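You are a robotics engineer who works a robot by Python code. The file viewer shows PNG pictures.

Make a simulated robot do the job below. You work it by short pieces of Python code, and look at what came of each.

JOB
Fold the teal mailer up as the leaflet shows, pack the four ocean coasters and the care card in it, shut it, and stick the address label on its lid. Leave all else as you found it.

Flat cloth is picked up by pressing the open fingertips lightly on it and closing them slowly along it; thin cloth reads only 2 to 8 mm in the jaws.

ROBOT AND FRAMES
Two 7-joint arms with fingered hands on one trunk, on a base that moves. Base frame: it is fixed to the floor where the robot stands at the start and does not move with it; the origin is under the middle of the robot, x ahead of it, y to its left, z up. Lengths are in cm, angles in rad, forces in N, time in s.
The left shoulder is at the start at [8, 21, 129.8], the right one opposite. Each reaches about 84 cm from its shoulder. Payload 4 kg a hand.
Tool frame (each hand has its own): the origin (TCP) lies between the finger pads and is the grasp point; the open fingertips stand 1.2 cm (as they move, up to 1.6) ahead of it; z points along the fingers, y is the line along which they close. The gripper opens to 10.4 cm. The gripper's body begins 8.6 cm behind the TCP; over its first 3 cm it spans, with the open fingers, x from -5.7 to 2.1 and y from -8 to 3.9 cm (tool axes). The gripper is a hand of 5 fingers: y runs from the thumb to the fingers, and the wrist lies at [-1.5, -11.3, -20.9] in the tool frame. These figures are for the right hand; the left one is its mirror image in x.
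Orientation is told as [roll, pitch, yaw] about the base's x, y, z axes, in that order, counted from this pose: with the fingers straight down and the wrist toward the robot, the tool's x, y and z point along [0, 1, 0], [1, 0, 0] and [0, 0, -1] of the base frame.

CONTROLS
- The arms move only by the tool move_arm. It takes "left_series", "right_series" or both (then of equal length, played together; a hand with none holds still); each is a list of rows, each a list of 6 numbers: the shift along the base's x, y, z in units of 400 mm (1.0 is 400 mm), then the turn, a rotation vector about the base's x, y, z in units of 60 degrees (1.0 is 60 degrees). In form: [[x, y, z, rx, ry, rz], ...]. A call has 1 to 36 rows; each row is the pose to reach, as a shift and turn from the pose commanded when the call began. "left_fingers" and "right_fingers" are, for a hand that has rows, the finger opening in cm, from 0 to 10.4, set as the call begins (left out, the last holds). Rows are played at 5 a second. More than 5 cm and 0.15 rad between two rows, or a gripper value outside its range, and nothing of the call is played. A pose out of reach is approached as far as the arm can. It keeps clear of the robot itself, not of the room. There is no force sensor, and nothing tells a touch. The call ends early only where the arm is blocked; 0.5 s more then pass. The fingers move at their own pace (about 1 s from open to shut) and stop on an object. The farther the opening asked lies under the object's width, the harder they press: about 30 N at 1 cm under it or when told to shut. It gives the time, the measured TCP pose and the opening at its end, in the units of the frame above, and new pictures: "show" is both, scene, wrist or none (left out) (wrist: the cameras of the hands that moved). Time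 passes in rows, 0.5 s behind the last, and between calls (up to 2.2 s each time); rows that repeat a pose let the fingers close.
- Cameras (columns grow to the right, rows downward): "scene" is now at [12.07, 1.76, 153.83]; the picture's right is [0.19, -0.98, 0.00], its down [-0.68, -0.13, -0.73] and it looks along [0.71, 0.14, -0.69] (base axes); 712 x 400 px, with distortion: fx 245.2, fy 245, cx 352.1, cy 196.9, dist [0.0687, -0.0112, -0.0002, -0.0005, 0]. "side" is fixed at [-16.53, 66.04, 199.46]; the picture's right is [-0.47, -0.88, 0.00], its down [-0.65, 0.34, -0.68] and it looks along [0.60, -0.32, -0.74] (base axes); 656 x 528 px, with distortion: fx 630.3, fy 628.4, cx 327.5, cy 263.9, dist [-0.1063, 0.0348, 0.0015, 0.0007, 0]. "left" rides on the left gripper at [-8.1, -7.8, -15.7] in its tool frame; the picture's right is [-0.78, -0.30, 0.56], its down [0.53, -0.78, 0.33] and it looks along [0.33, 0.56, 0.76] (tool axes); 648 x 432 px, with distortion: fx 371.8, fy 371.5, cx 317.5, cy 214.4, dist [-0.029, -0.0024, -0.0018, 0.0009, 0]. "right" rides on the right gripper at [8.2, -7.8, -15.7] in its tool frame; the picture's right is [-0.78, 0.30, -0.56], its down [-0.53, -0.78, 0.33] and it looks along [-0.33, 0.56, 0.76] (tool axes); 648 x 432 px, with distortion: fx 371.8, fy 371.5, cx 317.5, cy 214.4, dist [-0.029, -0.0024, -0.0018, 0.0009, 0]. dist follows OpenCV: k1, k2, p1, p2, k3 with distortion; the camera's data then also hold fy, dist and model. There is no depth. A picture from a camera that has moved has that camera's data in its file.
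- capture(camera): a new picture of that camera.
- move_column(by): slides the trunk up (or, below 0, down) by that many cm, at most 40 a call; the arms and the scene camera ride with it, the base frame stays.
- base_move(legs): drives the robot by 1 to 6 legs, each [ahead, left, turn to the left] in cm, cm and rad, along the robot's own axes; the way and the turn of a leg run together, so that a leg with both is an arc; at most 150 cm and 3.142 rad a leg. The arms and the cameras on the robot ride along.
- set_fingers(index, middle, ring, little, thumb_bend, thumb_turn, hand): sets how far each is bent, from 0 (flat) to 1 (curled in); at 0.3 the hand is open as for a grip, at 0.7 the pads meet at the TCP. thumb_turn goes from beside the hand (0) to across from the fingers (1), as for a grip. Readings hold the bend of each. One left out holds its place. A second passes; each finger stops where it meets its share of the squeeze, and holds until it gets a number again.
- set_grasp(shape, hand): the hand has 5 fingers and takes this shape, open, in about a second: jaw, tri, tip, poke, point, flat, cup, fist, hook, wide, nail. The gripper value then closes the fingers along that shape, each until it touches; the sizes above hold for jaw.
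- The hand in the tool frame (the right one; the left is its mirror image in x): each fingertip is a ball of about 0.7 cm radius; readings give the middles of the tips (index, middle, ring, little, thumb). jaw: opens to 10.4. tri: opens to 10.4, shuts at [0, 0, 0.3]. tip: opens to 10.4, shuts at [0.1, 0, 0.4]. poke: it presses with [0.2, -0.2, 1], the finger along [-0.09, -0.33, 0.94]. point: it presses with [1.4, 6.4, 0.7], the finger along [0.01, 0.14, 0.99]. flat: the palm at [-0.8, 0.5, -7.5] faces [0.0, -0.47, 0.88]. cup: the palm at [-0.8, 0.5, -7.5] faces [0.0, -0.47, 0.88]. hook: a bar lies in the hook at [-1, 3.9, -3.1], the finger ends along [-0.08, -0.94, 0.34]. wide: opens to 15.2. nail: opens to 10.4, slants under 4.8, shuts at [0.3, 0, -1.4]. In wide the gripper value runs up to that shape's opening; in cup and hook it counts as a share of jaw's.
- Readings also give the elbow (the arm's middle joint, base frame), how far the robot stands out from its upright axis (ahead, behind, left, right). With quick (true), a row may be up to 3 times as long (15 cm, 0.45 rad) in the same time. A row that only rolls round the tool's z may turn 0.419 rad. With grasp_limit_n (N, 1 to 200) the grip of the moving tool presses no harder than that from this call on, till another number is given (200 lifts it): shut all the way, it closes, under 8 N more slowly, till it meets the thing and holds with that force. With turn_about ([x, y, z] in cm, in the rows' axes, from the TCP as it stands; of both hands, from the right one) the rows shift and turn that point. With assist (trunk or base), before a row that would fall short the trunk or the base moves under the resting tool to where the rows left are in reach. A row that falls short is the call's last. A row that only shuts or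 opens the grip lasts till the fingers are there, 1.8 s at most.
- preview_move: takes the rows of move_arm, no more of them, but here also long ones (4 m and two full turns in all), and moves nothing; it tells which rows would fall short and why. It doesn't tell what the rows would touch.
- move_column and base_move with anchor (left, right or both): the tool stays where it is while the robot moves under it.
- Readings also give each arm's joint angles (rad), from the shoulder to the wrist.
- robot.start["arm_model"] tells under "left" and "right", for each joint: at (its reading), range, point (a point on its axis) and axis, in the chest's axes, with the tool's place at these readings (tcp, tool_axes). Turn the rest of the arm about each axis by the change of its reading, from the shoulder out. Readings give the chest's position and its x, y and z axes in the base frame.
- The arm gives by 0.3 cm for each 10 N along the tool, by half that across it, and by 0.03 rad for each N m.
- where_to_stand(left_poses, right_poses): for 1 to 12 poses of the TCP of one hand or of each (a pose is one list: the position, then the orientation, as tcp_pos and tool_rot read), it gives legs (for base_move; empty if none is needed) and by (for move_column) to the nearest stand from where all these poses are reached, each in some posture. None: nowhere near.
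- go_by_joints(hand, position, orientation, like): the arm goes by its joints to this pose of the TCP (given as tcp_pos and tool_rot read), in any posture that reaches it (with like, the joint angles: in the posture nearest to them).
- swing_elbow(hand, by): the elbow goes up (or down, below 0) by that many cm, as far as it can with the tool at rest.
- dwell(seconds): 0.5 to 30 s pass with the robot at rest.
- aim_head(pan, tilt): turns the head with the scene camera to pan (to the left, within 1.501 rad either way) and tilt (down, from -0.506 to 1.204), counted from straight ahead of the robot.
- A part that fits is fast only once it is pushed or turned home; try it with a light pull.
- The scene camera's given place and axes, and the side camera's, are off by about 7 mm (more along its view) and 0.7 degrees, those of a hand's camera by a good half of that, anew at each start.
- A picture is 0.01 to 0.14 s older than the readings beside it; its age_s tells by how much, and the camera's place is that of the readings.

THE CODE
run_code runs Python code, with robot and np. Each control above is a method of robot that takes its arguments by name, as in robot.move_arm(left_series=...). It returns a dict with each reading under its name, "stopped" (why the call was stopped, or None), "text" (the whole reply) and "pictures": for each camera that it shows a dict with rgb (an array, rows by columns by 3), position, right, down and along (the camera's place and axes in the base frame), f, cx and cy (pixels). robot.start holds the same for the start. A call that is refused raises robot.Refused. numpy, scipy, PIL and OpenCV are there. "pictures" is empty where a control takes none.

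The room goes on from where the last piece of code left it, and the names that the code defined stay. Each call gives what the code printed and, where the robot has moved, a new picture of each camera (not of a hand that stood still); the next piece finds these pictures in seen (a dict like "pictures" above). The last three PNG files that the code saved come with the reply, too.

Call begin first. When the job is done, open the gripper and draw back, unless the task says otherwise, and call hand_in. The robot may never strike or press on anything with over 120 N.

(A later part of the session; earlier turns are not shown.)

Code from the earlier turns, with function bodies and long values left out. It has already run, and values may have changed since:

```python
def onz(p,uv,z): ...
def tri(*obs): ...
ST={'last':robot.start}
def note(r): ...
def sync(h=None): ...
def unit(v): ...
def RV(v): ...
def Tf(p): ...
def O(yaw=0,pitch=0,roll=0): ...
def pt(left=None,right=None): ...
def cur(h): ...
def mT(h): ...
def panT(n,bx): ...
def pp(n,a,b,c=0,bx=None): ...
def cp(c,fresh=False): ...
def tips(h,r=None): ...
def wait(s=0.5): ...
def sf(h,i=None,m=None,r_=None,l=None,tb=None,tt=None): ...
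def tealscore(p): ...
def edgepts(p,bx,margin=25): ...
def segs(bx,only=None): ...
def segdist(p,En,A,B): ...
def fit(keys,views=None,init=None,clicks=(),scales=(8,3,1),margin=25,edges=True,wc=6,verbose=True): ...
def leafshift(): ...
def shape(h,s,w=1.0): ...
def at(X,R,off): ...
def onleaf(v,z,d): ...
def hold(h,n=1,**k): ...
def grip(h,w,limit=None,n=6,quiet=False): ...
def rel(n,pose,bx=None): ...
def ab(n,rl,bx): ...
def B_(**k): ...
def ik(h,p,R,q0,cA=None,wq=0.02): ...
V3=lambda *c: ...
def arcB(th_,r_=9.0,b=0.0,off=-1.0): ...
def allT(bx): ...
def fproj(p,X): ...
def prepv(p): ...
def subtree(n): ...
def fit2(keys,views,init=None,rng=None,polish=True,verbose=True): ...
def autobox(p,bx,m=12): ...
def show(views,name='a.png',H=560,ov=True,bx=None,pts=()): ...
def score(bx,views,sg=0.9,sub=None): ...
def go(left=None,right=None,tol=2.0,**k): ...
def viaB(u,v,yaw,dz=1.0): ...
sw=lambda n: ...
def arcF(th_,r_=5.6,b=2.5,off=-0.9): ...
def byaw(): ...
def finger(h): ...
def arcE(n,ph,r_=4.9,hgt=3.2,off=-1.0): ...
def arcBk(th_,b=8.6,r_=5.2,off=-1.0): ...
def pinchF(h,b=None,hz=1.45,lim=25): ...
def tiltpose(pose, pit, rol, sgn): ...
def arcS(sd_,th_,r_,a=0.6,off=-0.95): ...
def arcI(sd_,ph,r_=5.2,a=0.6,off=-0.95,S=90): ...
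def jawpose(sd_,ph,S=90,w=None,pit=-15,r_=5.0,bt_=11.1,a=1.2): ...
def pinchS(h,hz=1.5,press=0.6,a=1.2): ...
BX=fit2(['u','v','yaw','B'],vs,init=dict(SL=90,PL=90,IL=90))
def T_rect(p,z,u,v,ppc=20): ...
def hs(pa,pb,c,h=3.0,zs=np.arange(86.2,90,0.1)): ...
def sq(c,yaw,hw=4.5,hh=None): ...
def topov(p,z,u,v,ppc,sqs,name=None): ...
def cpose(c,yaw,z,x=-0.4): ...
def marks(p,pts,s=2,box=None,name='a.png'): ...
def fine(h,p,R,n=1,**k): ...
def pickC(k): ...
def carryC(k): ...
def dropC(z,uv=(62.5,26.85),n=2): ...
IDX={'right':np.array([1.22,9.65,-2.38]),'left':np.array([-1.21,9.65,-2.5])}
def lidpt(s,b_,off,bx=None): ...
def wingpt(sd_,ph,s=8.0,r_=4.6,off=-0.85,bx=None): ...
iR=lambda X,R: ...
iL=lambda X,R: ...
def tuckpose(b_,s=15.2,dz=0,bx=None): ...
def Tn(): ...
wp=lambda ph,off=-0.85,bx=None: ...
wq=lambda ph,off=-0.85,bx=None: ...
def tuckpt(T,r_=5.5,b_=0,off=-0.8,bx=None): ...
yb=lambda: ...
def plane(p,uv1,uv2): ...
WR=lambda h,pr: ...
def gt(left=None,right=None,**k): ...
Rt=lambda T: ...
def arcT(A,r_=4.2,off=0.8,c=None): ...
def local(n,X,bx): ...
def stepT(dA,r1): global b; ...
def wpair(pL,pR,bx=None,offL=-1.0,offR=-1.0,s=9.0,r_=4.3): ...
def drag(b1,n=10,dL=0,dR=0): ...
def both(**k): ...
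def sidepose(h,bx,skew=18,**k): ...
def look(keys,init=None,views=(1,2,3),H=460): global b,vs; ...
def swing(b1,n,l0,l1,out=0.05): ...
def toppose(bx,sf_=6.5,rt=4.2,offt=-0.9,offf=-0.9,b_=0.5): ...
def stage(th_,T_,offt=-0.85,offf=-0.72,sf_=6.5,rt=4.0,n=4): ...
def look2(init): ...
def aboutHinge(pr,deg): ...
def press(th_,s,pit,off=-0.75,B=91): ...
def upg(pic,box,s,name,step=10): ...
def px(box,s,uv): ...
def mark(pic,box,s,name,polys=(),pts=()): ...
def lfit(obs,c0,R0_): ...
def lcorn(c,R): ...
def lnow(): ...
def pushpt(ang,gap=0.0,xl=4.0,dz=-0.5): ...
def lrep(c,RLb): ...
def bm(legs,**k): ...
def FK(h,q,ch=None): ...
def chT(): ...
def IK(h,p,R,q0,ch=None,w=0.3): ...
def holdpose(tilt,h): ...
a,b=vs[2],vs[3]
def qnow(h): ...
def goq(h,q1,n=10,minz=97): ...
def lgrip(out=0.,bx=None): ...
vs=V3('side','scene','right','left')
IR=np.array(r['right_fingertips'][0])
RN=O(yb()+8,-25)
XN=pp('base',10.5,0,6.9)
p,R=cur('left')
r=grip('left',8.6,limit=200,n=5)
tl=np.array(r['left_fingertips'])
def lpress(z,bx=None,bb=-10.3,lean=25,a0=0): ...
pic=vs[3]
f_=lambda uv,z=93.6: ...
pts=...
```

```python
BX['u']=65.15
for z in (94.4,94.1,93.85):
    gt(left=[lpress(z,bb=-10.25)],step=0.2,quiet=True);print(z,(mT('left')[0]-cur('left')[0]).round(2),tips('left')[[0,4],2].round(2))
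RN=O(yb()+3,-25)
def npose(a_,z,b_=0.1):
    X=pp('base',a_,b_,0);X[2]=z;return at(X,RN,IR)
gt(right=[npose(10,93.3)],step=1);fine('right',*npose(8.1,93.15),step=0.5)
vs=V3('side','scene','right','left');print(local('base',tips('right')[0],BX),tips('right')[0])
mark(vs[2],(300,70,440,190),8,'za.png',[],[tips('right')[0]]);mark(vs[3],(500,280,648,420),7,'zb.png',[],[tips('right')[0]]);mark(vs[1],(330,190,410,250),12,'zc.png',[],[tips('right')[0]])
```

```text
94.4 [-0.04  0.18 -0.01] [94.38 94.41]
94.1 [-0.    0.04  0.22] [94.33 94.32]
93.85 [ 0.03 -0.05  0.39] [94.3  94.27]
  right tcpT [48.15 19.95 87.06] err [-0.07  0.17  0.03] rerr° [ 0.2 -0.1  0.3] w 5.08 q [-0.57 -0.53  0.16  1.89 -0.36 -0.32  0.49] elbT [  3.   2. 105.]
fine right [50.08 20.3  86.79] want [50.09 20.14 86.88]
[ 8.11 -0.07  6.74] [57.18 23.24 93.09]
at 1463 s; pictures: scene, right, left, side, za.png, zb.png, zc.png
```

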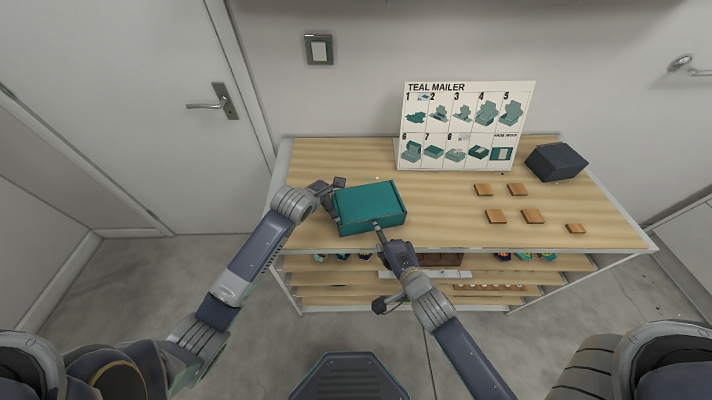

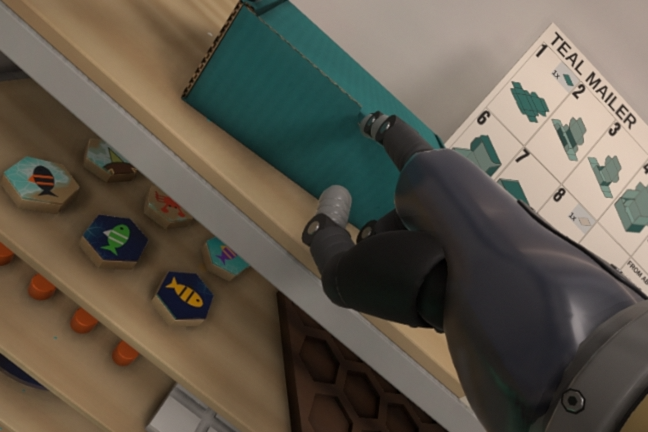

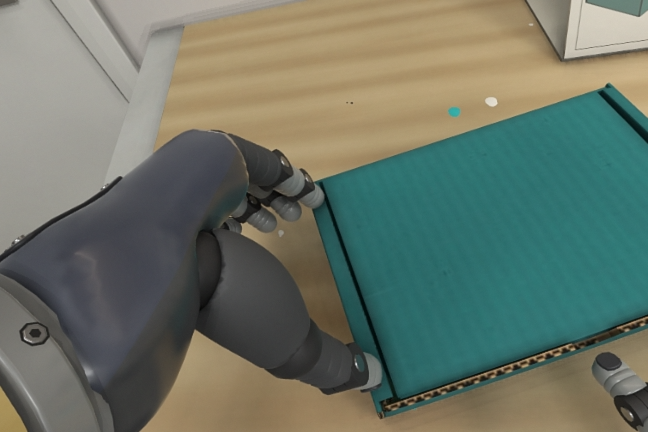

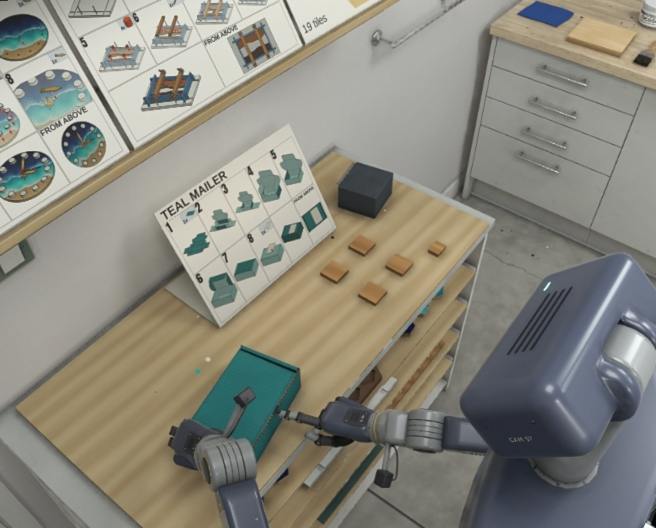

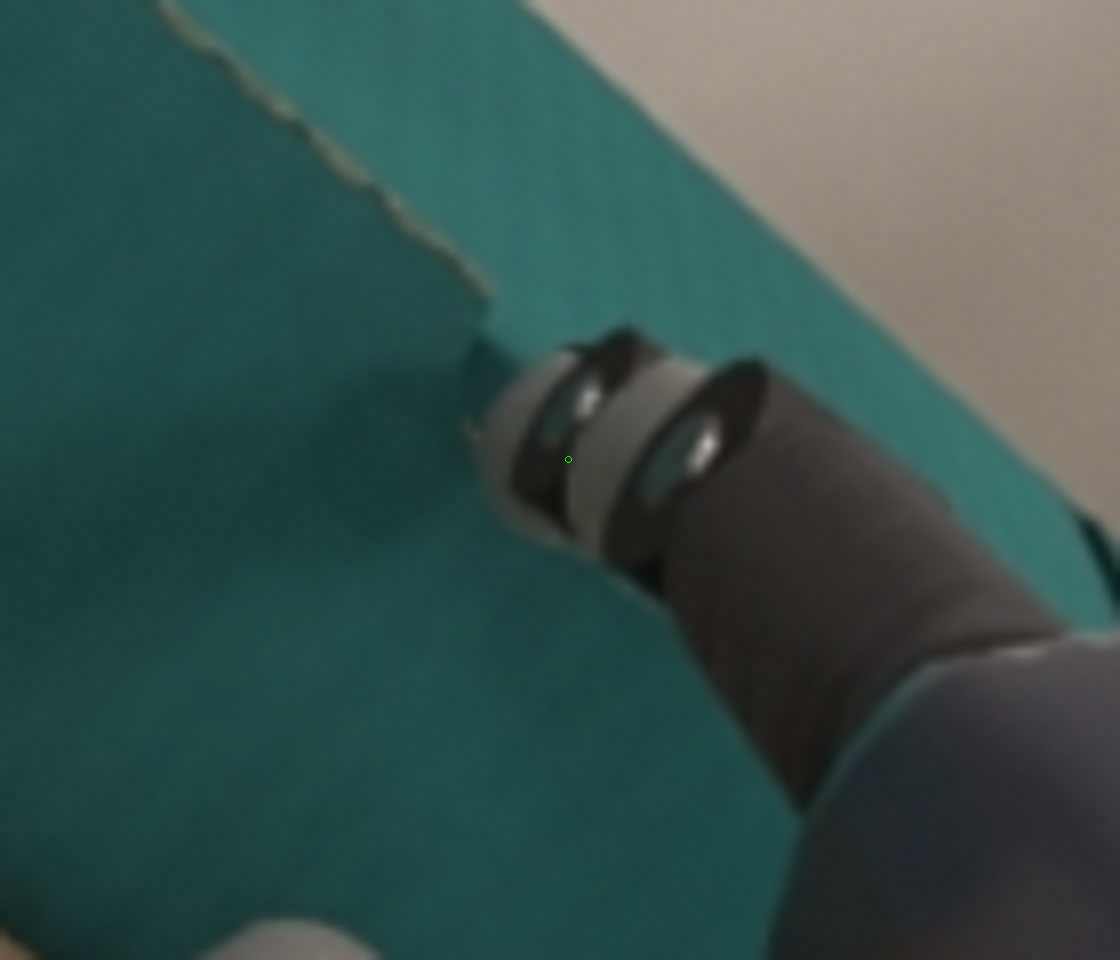

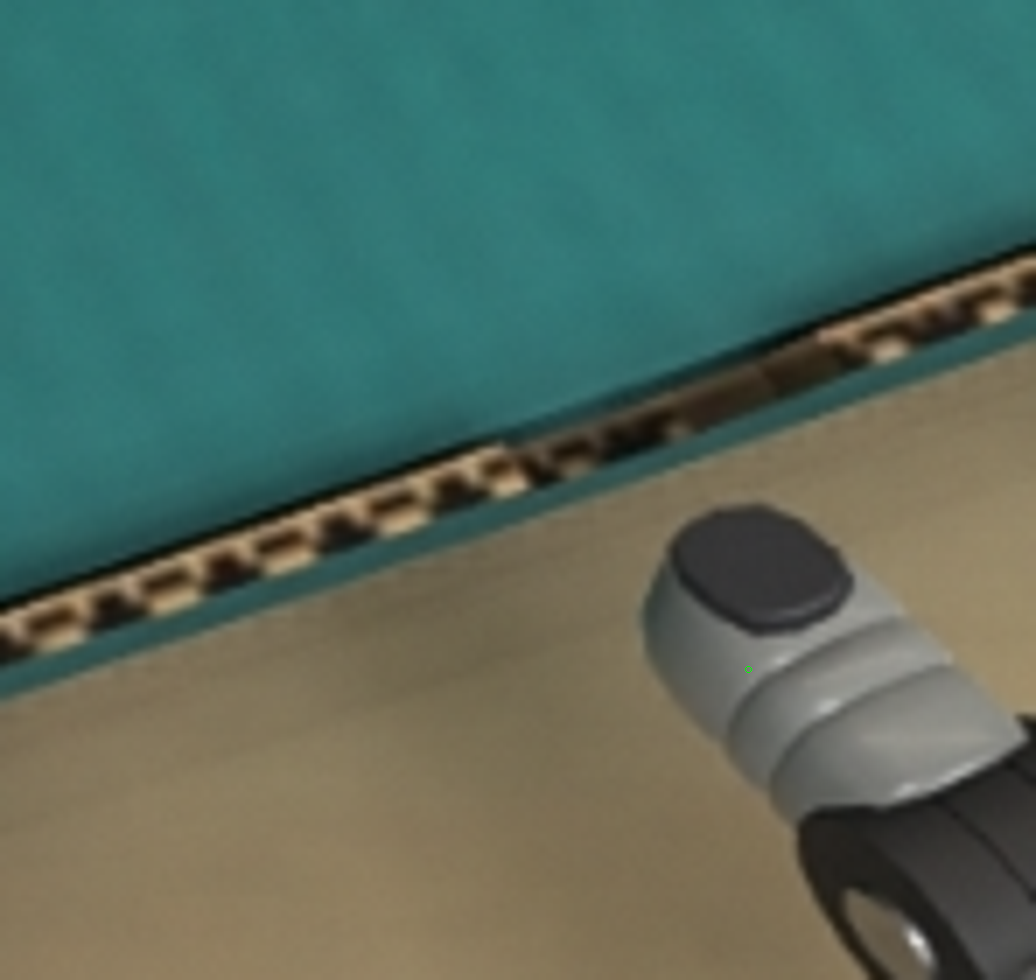

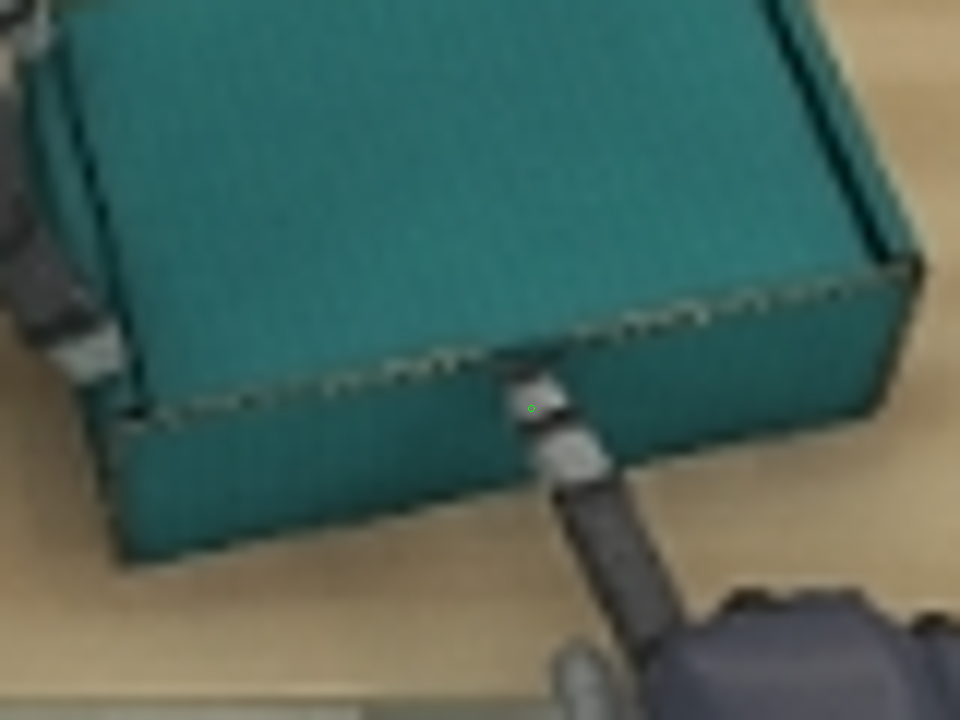

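```python
for k,ua,ub in [('notch top left',(493,296),(528,472)),('lid edge',(482,336),(535,420))]:
    X,e=tri((vs[2],px((300,70),8,ua)),(vs[3],px((500,280),7,ub)));print(k,Tf(X).round(2),local('base',Tf(X),BX),e)
def rep_():
    print('tip',local('base',tips('right')[0],BX),'z',tips('right')[0][2].round(2),'err',((mT('right')[0]-cur('right')[0])@panT('base',BX)[0]).round(2),'bend',ST['last']['right_bend'][0])
for a_ in (7.5,7.1,6.7):
    gt(right=[npose(a_,93.0,0.2)],step=0.2,quiet=True);rep_()
vs=V3('side','scene','right','left')
mark(vs[2],(300,70,440,190),7,'za.png',[],[tips('right')[0]]);mark(vs[3],(300,60,648,432),3,'zb.png',[],[tips('right')[0]])
```

```text
notch top left [58.42 24.34 93.39] [ 6.68 -0.91  7.04] [0.13, 0.13]
lid edge [58.78 24.11 93.07] [ 6.37 -0.62  6.72] [0.21, 0.21]
tip [ 7.67 -0.03  6.53] z 92.88 err [ 0.14 -0.22 -0.15] bend 0.0
tip [ 7.18 -0.06  6.55] z 92.9 err [ 0.05 -0.24 -0.13] bend 0.0
tip [ 6.77 -0.12  6.61] z 92.96 err [ 0.14 -0.17 -0.08] bend 0.01
at 1466 s; pictures: scene, right, side, za.png, zb.png
```

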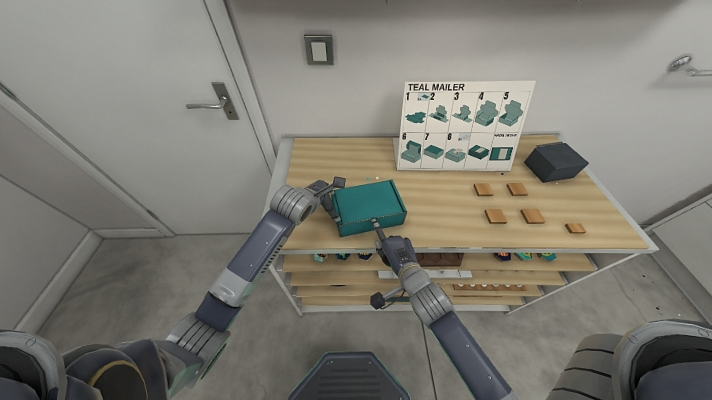

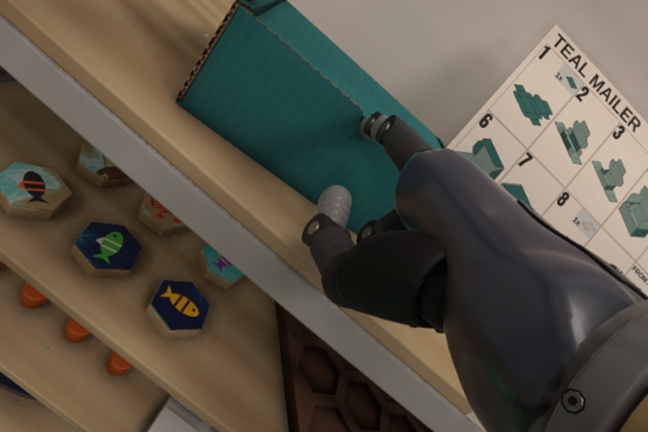

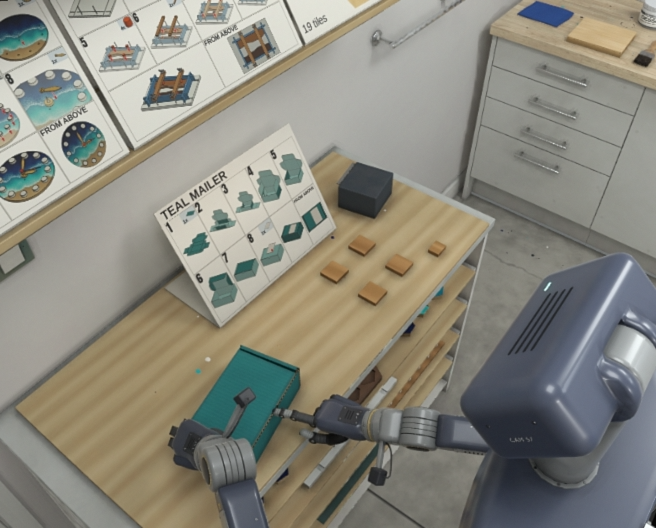

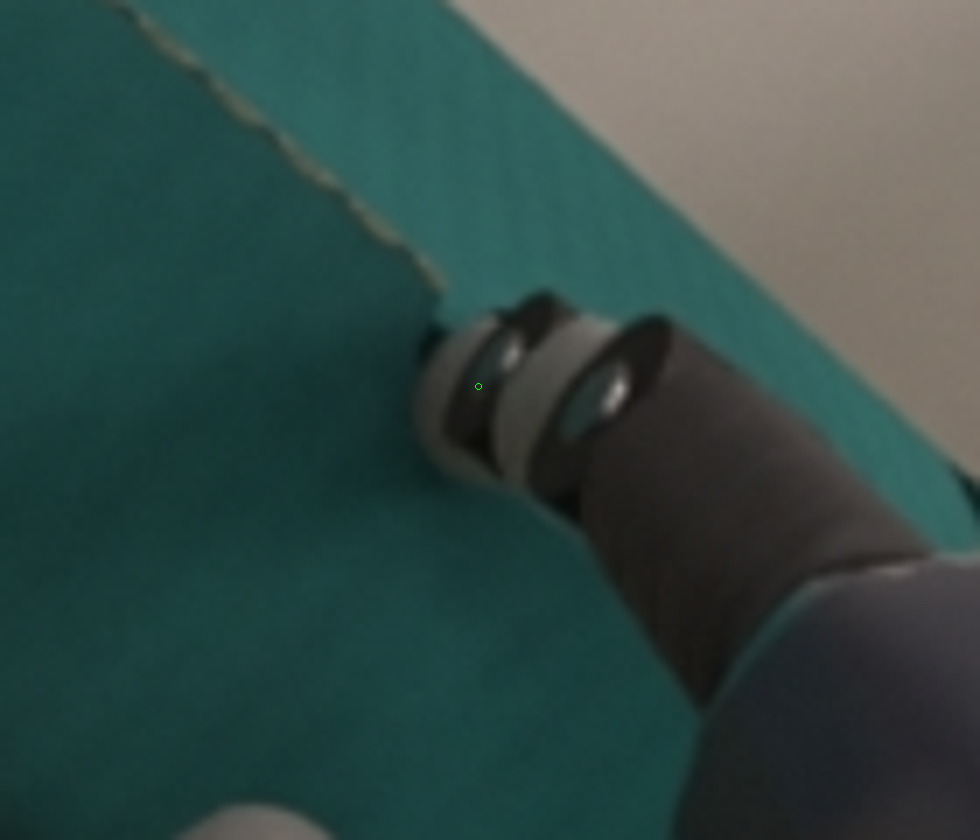

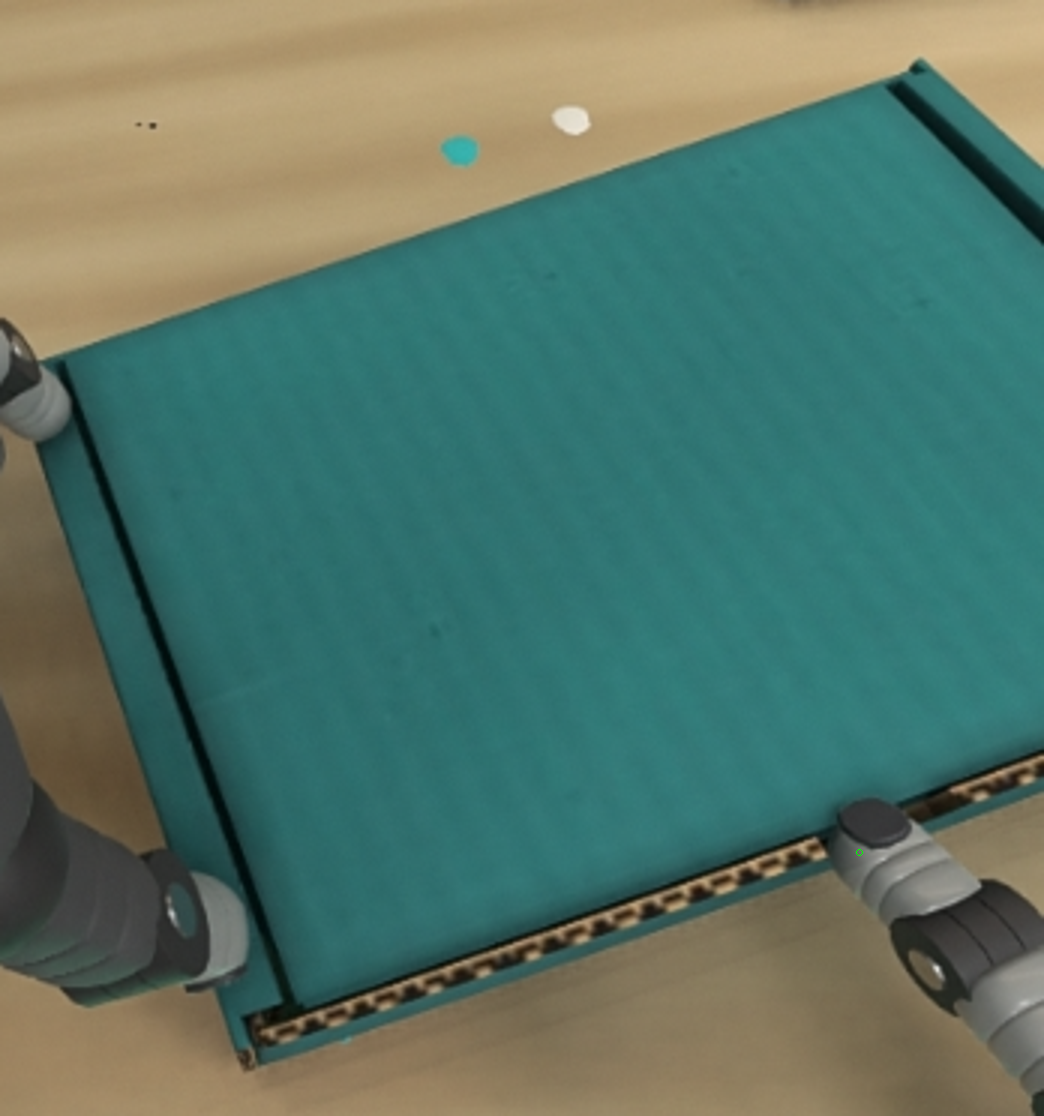

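```python
for a_ in (6.4,6.1,5.85):
    gt(right=[npose(a_,93.0,0.3)],step=0.15,quiet=True);rep_()
    if ((mT('right')[0]-cur('right')[0])@panT('base',BX)[0])[0]>0.3: break
b_=cp('left',True);mark(b_,(300,60,648,432),2.5,'z0.png',[],[tips('right')[0]])
gt(right=[npose(a_,93.7,0.3),npose(a_-0.1,94.6,0.3)],step=0.15,quiet=True);rep_()
vs=V3('side','scene','right','left')
mark(vs[2],(200,0,450,200),5,'za.png',[],[tips('right')[0]]);mark(vs[3],(300,60,648,432),2.5,'zb.png',[],[tips('right')[0]])
```

```text
tip [6.48 0.12 6.66] z 93.01 err [ 0.17 -0.21 -0.07] bend 0.0
tip [6.26 0.13 6.57] z 92.92 err [ 0.14 -0.16 -0.19] bend 0.0
tip [5.87 0.09 6.62] z 92.97 err [-0.   -0.25  0.01] bend 0.0
tip [5.84 0.19 7.96] z 94.31 err [ 0.02 -0.23 -0.04] bend 0.0
at 1472 s; pictures: scene, right, side, z0.png, za.png, zb.png
```

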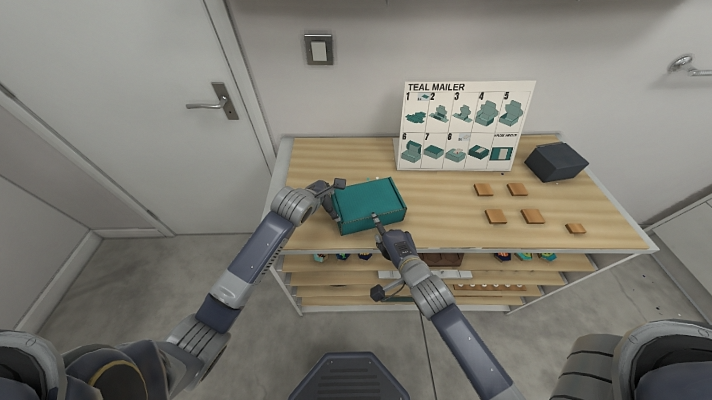

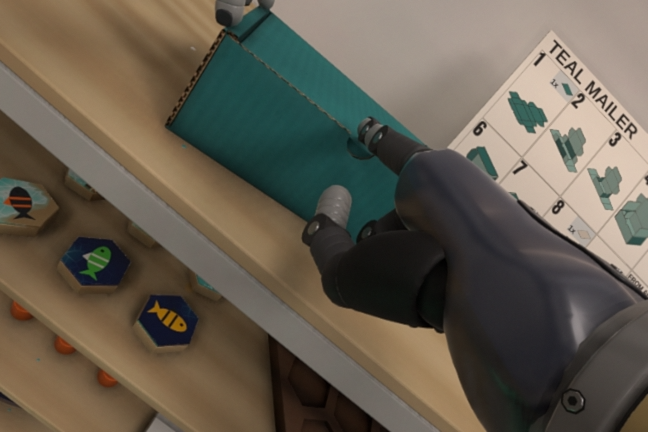

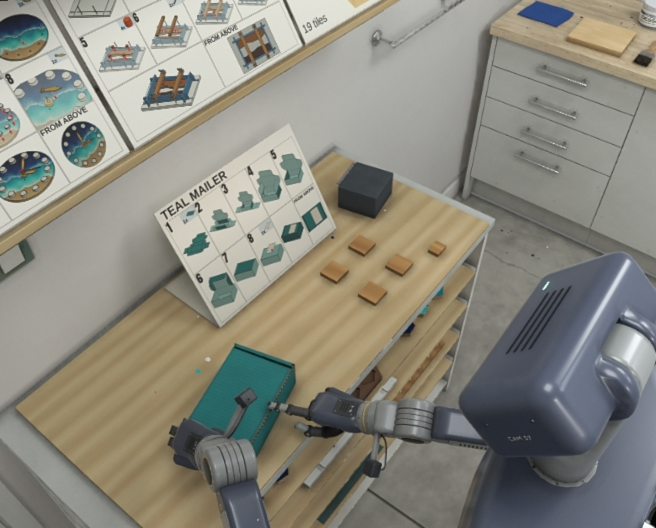

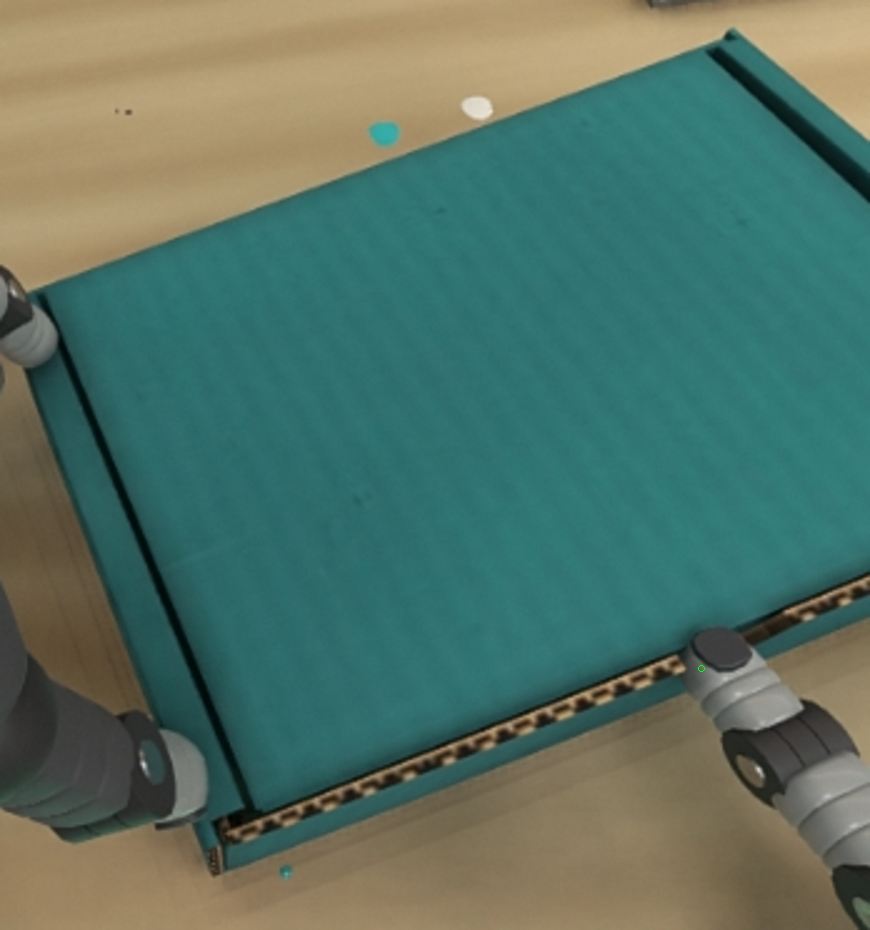

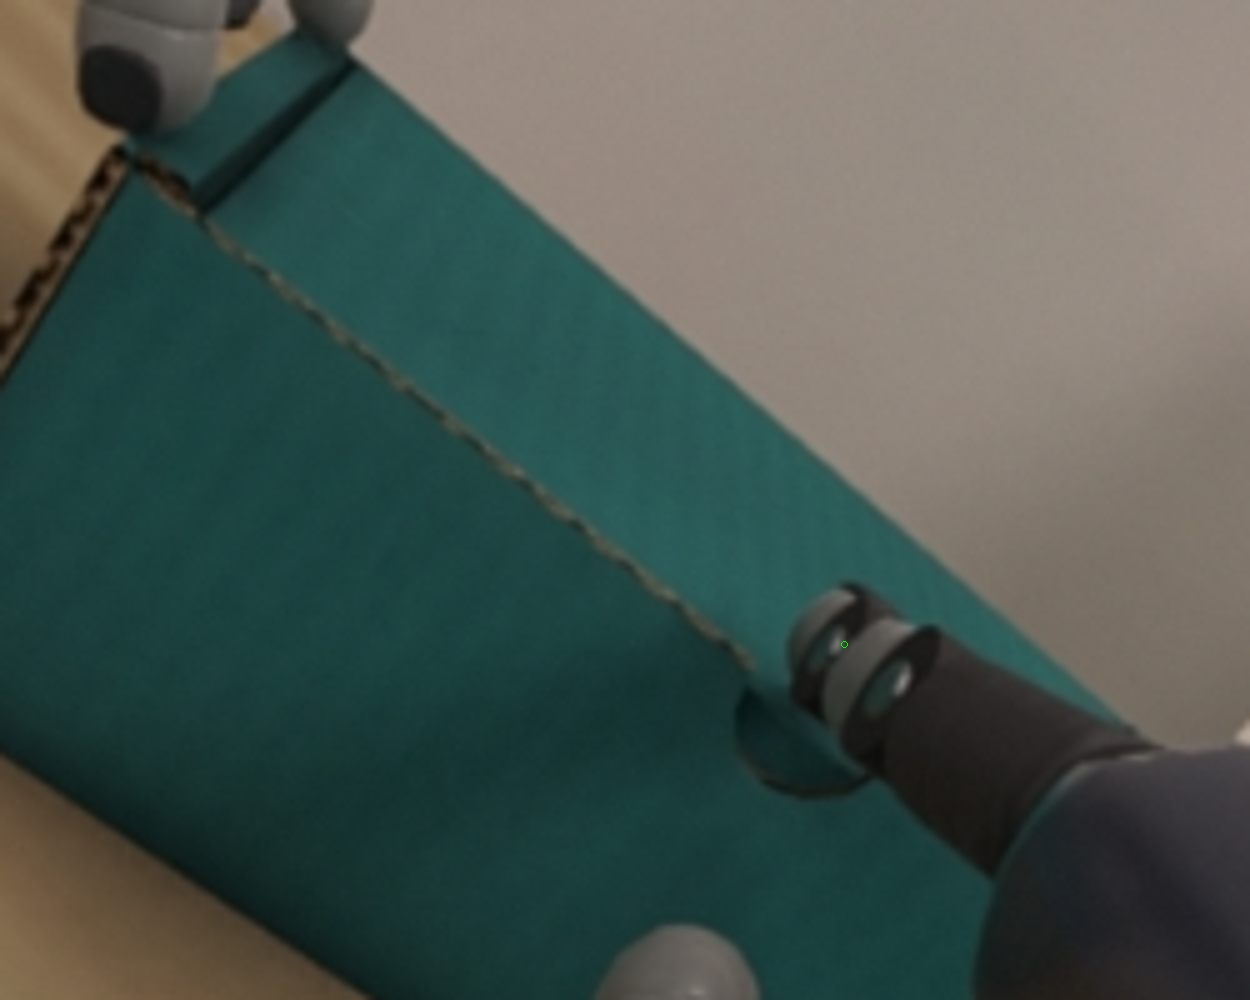

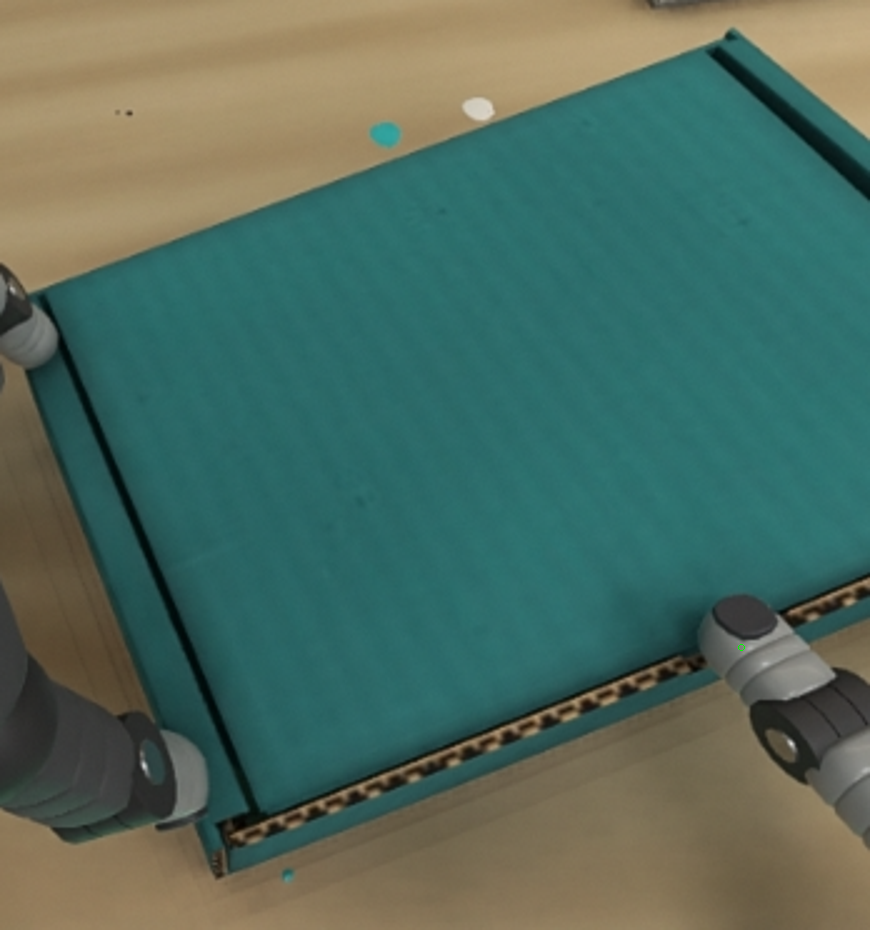

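```python
p,R=cur('right');fw=panT('base',BX)[0][:,0]
pl,Rl_=cur('left')
gt(right=[(p+3.5*fw,R)],left=[(pl+[0,0,3],Rl_)],step=1)
gt(left=[(pl+[2,6,9],O(-40,0,-10)),((68,48,104),O(-75,-5))],step=2.5)
finger('left');sf('left',0);r=sf('left',0);IDX['left']=np.array(r['left_fingertips'][0]);print(r['left_fingertips'])
look(['u','v','yaw'],init=dict(u=66,yaw=-164),views=(0,2,3))
```

```text
left tcpT [63.14 35.11 97.07] err [-0.   -0.03  0.03] rerr° [-0.1 -0.   0.2] w 8.44 q [ 0.41  0.47 -0.93  1.69  0.15 -1.25  1.02] elbT [ 28.  59. 103.]
  right tcpT [48.93 19.91 88.27] err [-0.07  0.18 -0.06] rerr° [ 0.4 -0.1  0.2] w 4.88 q [-0.63 -0.51  0.21  1.92 -0.31 -0.37  0.48] elbT [  3.   1. 105.]
  left tcpT [ 68.07  48.05 104.03] err [0.07 0.05 0.03] rerr° [-0.1  0.3  0. ] w 8.44 q [ 0.57  1.06 -0.82  1.07  1.38 -1.51 -1.06] elbT [ 38.  67. 114.]
[0.0, 1.0, 1.0, 1.0, 0.98, 0.87] [[-1.23, 9.68, -2.57], [0.92, -0.73, -5.7], [2.55, -1.05, -6.25], [3.68, -1.1, -6.7], [-1.78, 2.97, -2.7]]
[[-1.23, 9.6, -2.36], [0.92, -0.73, -5.7], [2.55, -1.05, -6.25], [3.68, -1.1, -6.7], [-1.78, 2.97, -2.7]]
{'u': 66.4, 'v': 24.91, 'yaw': -165.31} score 384
side box (169, 331, 305, 480) scale 3.09 x0 0
right box (0, 0, 648, 432) scale 1.06 x0 424
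left box (0, 0, 648, 432) scale 1.06 x0 1118
left [[-13.97, -12.57, -13.8], [-11.9, -23.18, -16.18], [-14.59, -19.2, -13.55]]
right [[-30.87, -0.68, -1.12], [-41.67, 1.33, 0.27], [-36.9, -1.4, 1.43]]
at 1484 s; pictures: scene, right, left, side, a.png
```

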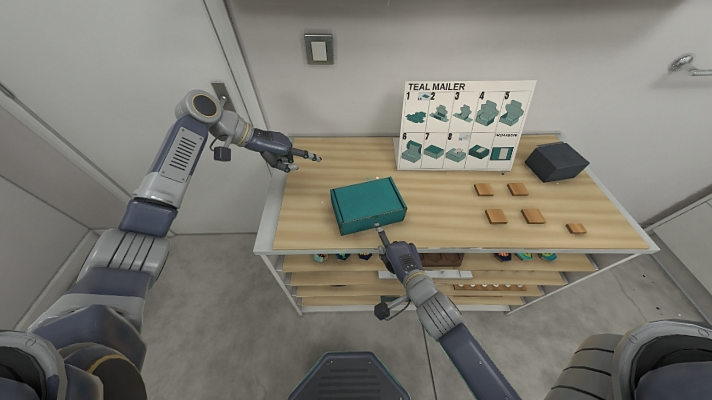

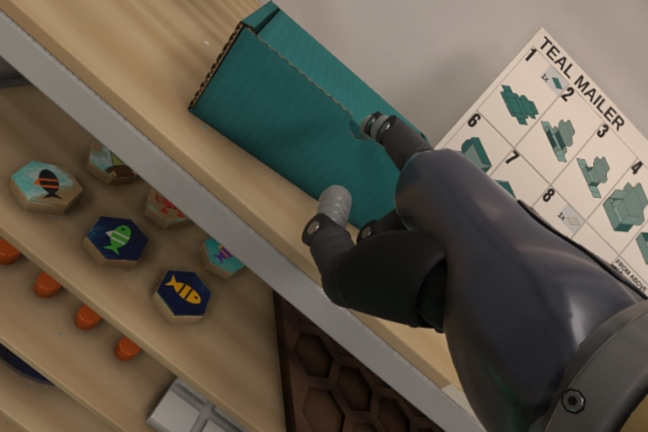

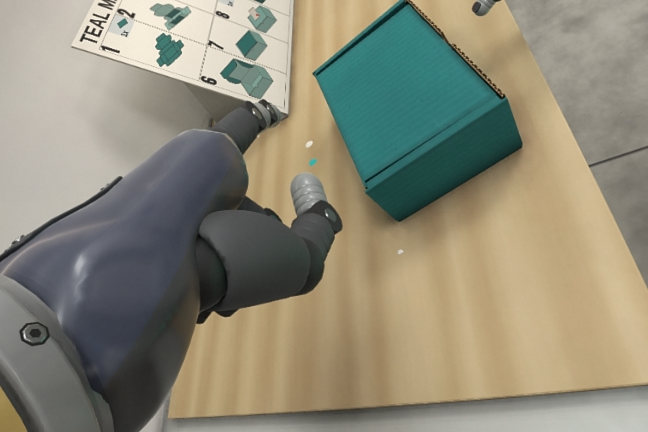

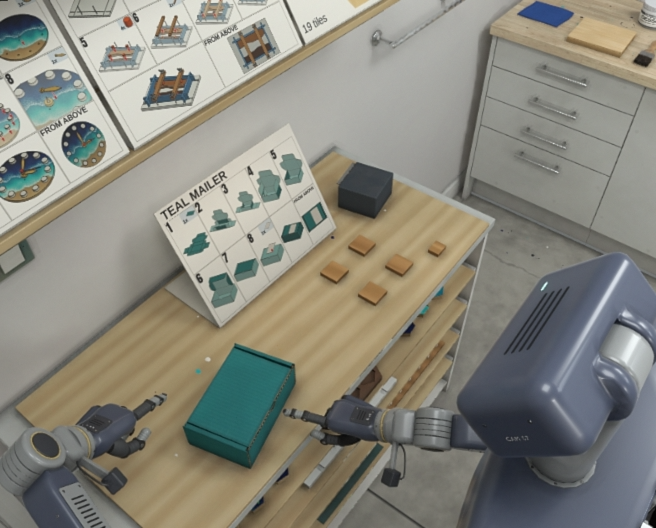

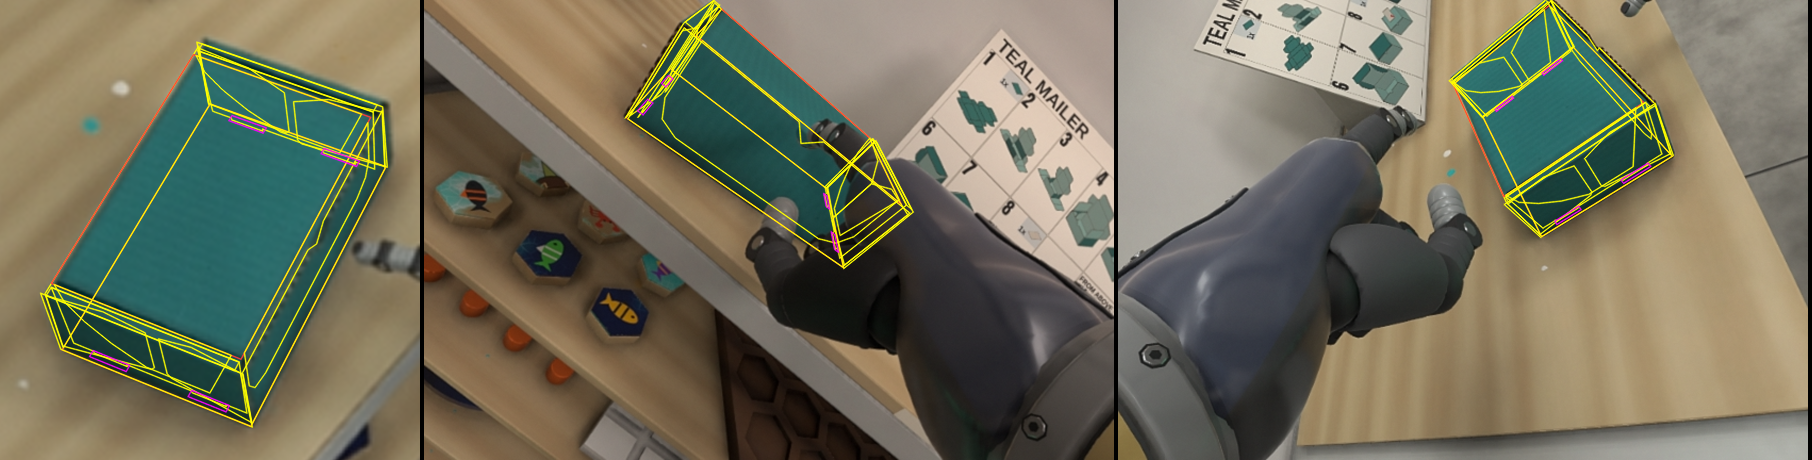

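```python
BX.update(b)
r=bm([[5,0,0]],anchor='both');r=robot.move_column(by=-4,anchor='both');note(r);sync();print(cur('right')[0].round(2),cur('left')[0].round(2),qnow('right'))
Rb=O(-96+yb(),0)
def bpose(a_,b_=0.3,z=6.0): return iL(pp('base',a_,b_,z),Rb)
w=[bpose(-10,-9,13),bpose(-9.8,-2,7),bpose(-8.6)]
pt(left=w+[bpose(-7.5)]);gt(left=w,step=1.5);fine('left',*bpose(-7.9),step=0.4)
RN=O(yb()-2,-25)
gt(right=[npose(10,93.3)],step=1);fine('right',*npose(8.1,93.05,0.2),step=0.5)
vs=V3('side','scene','right','left');print([local('base',t,BX).tolist() for t in tips('left')[[0,4]]]);rep_()
mark(vs[2],(300,70,440,190),7,'za.png',[],[tips('right')[0]]);mark(vs[3],(200,0,648,300),3,'zb.png',[],[tips('right')[0],tips('left')[0]]);mark(vs[1],(320,160,430,260),9,'zc.png',[],[tips('right')[0]])
```

```text
None [14.  32.2  0. ] -0.5 [48.9 19.9 88.1] [ 68.   48.  103.9]
[48.92 19.85 88.16] [ 68.07  48.04 103.95] [-0.5  -0.7   0.06  2.13 -0.41 -0.4   0.52]
every row is in reach
left fingertips at the last pose, as now bent (base frame): [[55.1, 55.6, 92.4], [51.1, 65.4, 95.7], [52.2, 66.5, 96.3], [53.2, 67.1, 96.7], [50.9, 60.8, 92.7]]
  left tcpT [74.4  36.44 89.89] err [-0.16 -0.04 -0.1 ] rerr° [0.2 0.1 0.1] w 5.07 q [ 0.24  1.02 -0.9   0.78  1.31 -1.28 -1.15] elbT [ 47.  60. 110.]
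fine left [73.78 36.28 89.97] want [73.88 36.3  89.99]
  right tcpT [49.46 19.57 87.19] err [-0.1   0.07  0.16] rerr° [-0.1  0.2 -0.1] w 5.09 q [-0.46 -0.67  0.04  2.09 -0.44 -0.39  0.53] elbT [  4.   2. 104.]
fine right [51.34 19.82 86.74] want [51.43 19.89 86.78]
[[-7.87, 0.31, 5.91], [-8.01, -6.34, 6.27]]
tip [8.14 0.25 6.67] z 93.02 err [ 0.03 -0.2  -0.02] bend 0.0
at 1494 s; pictures: scene, right, left, side, za.png, zb.png, zc.png
```

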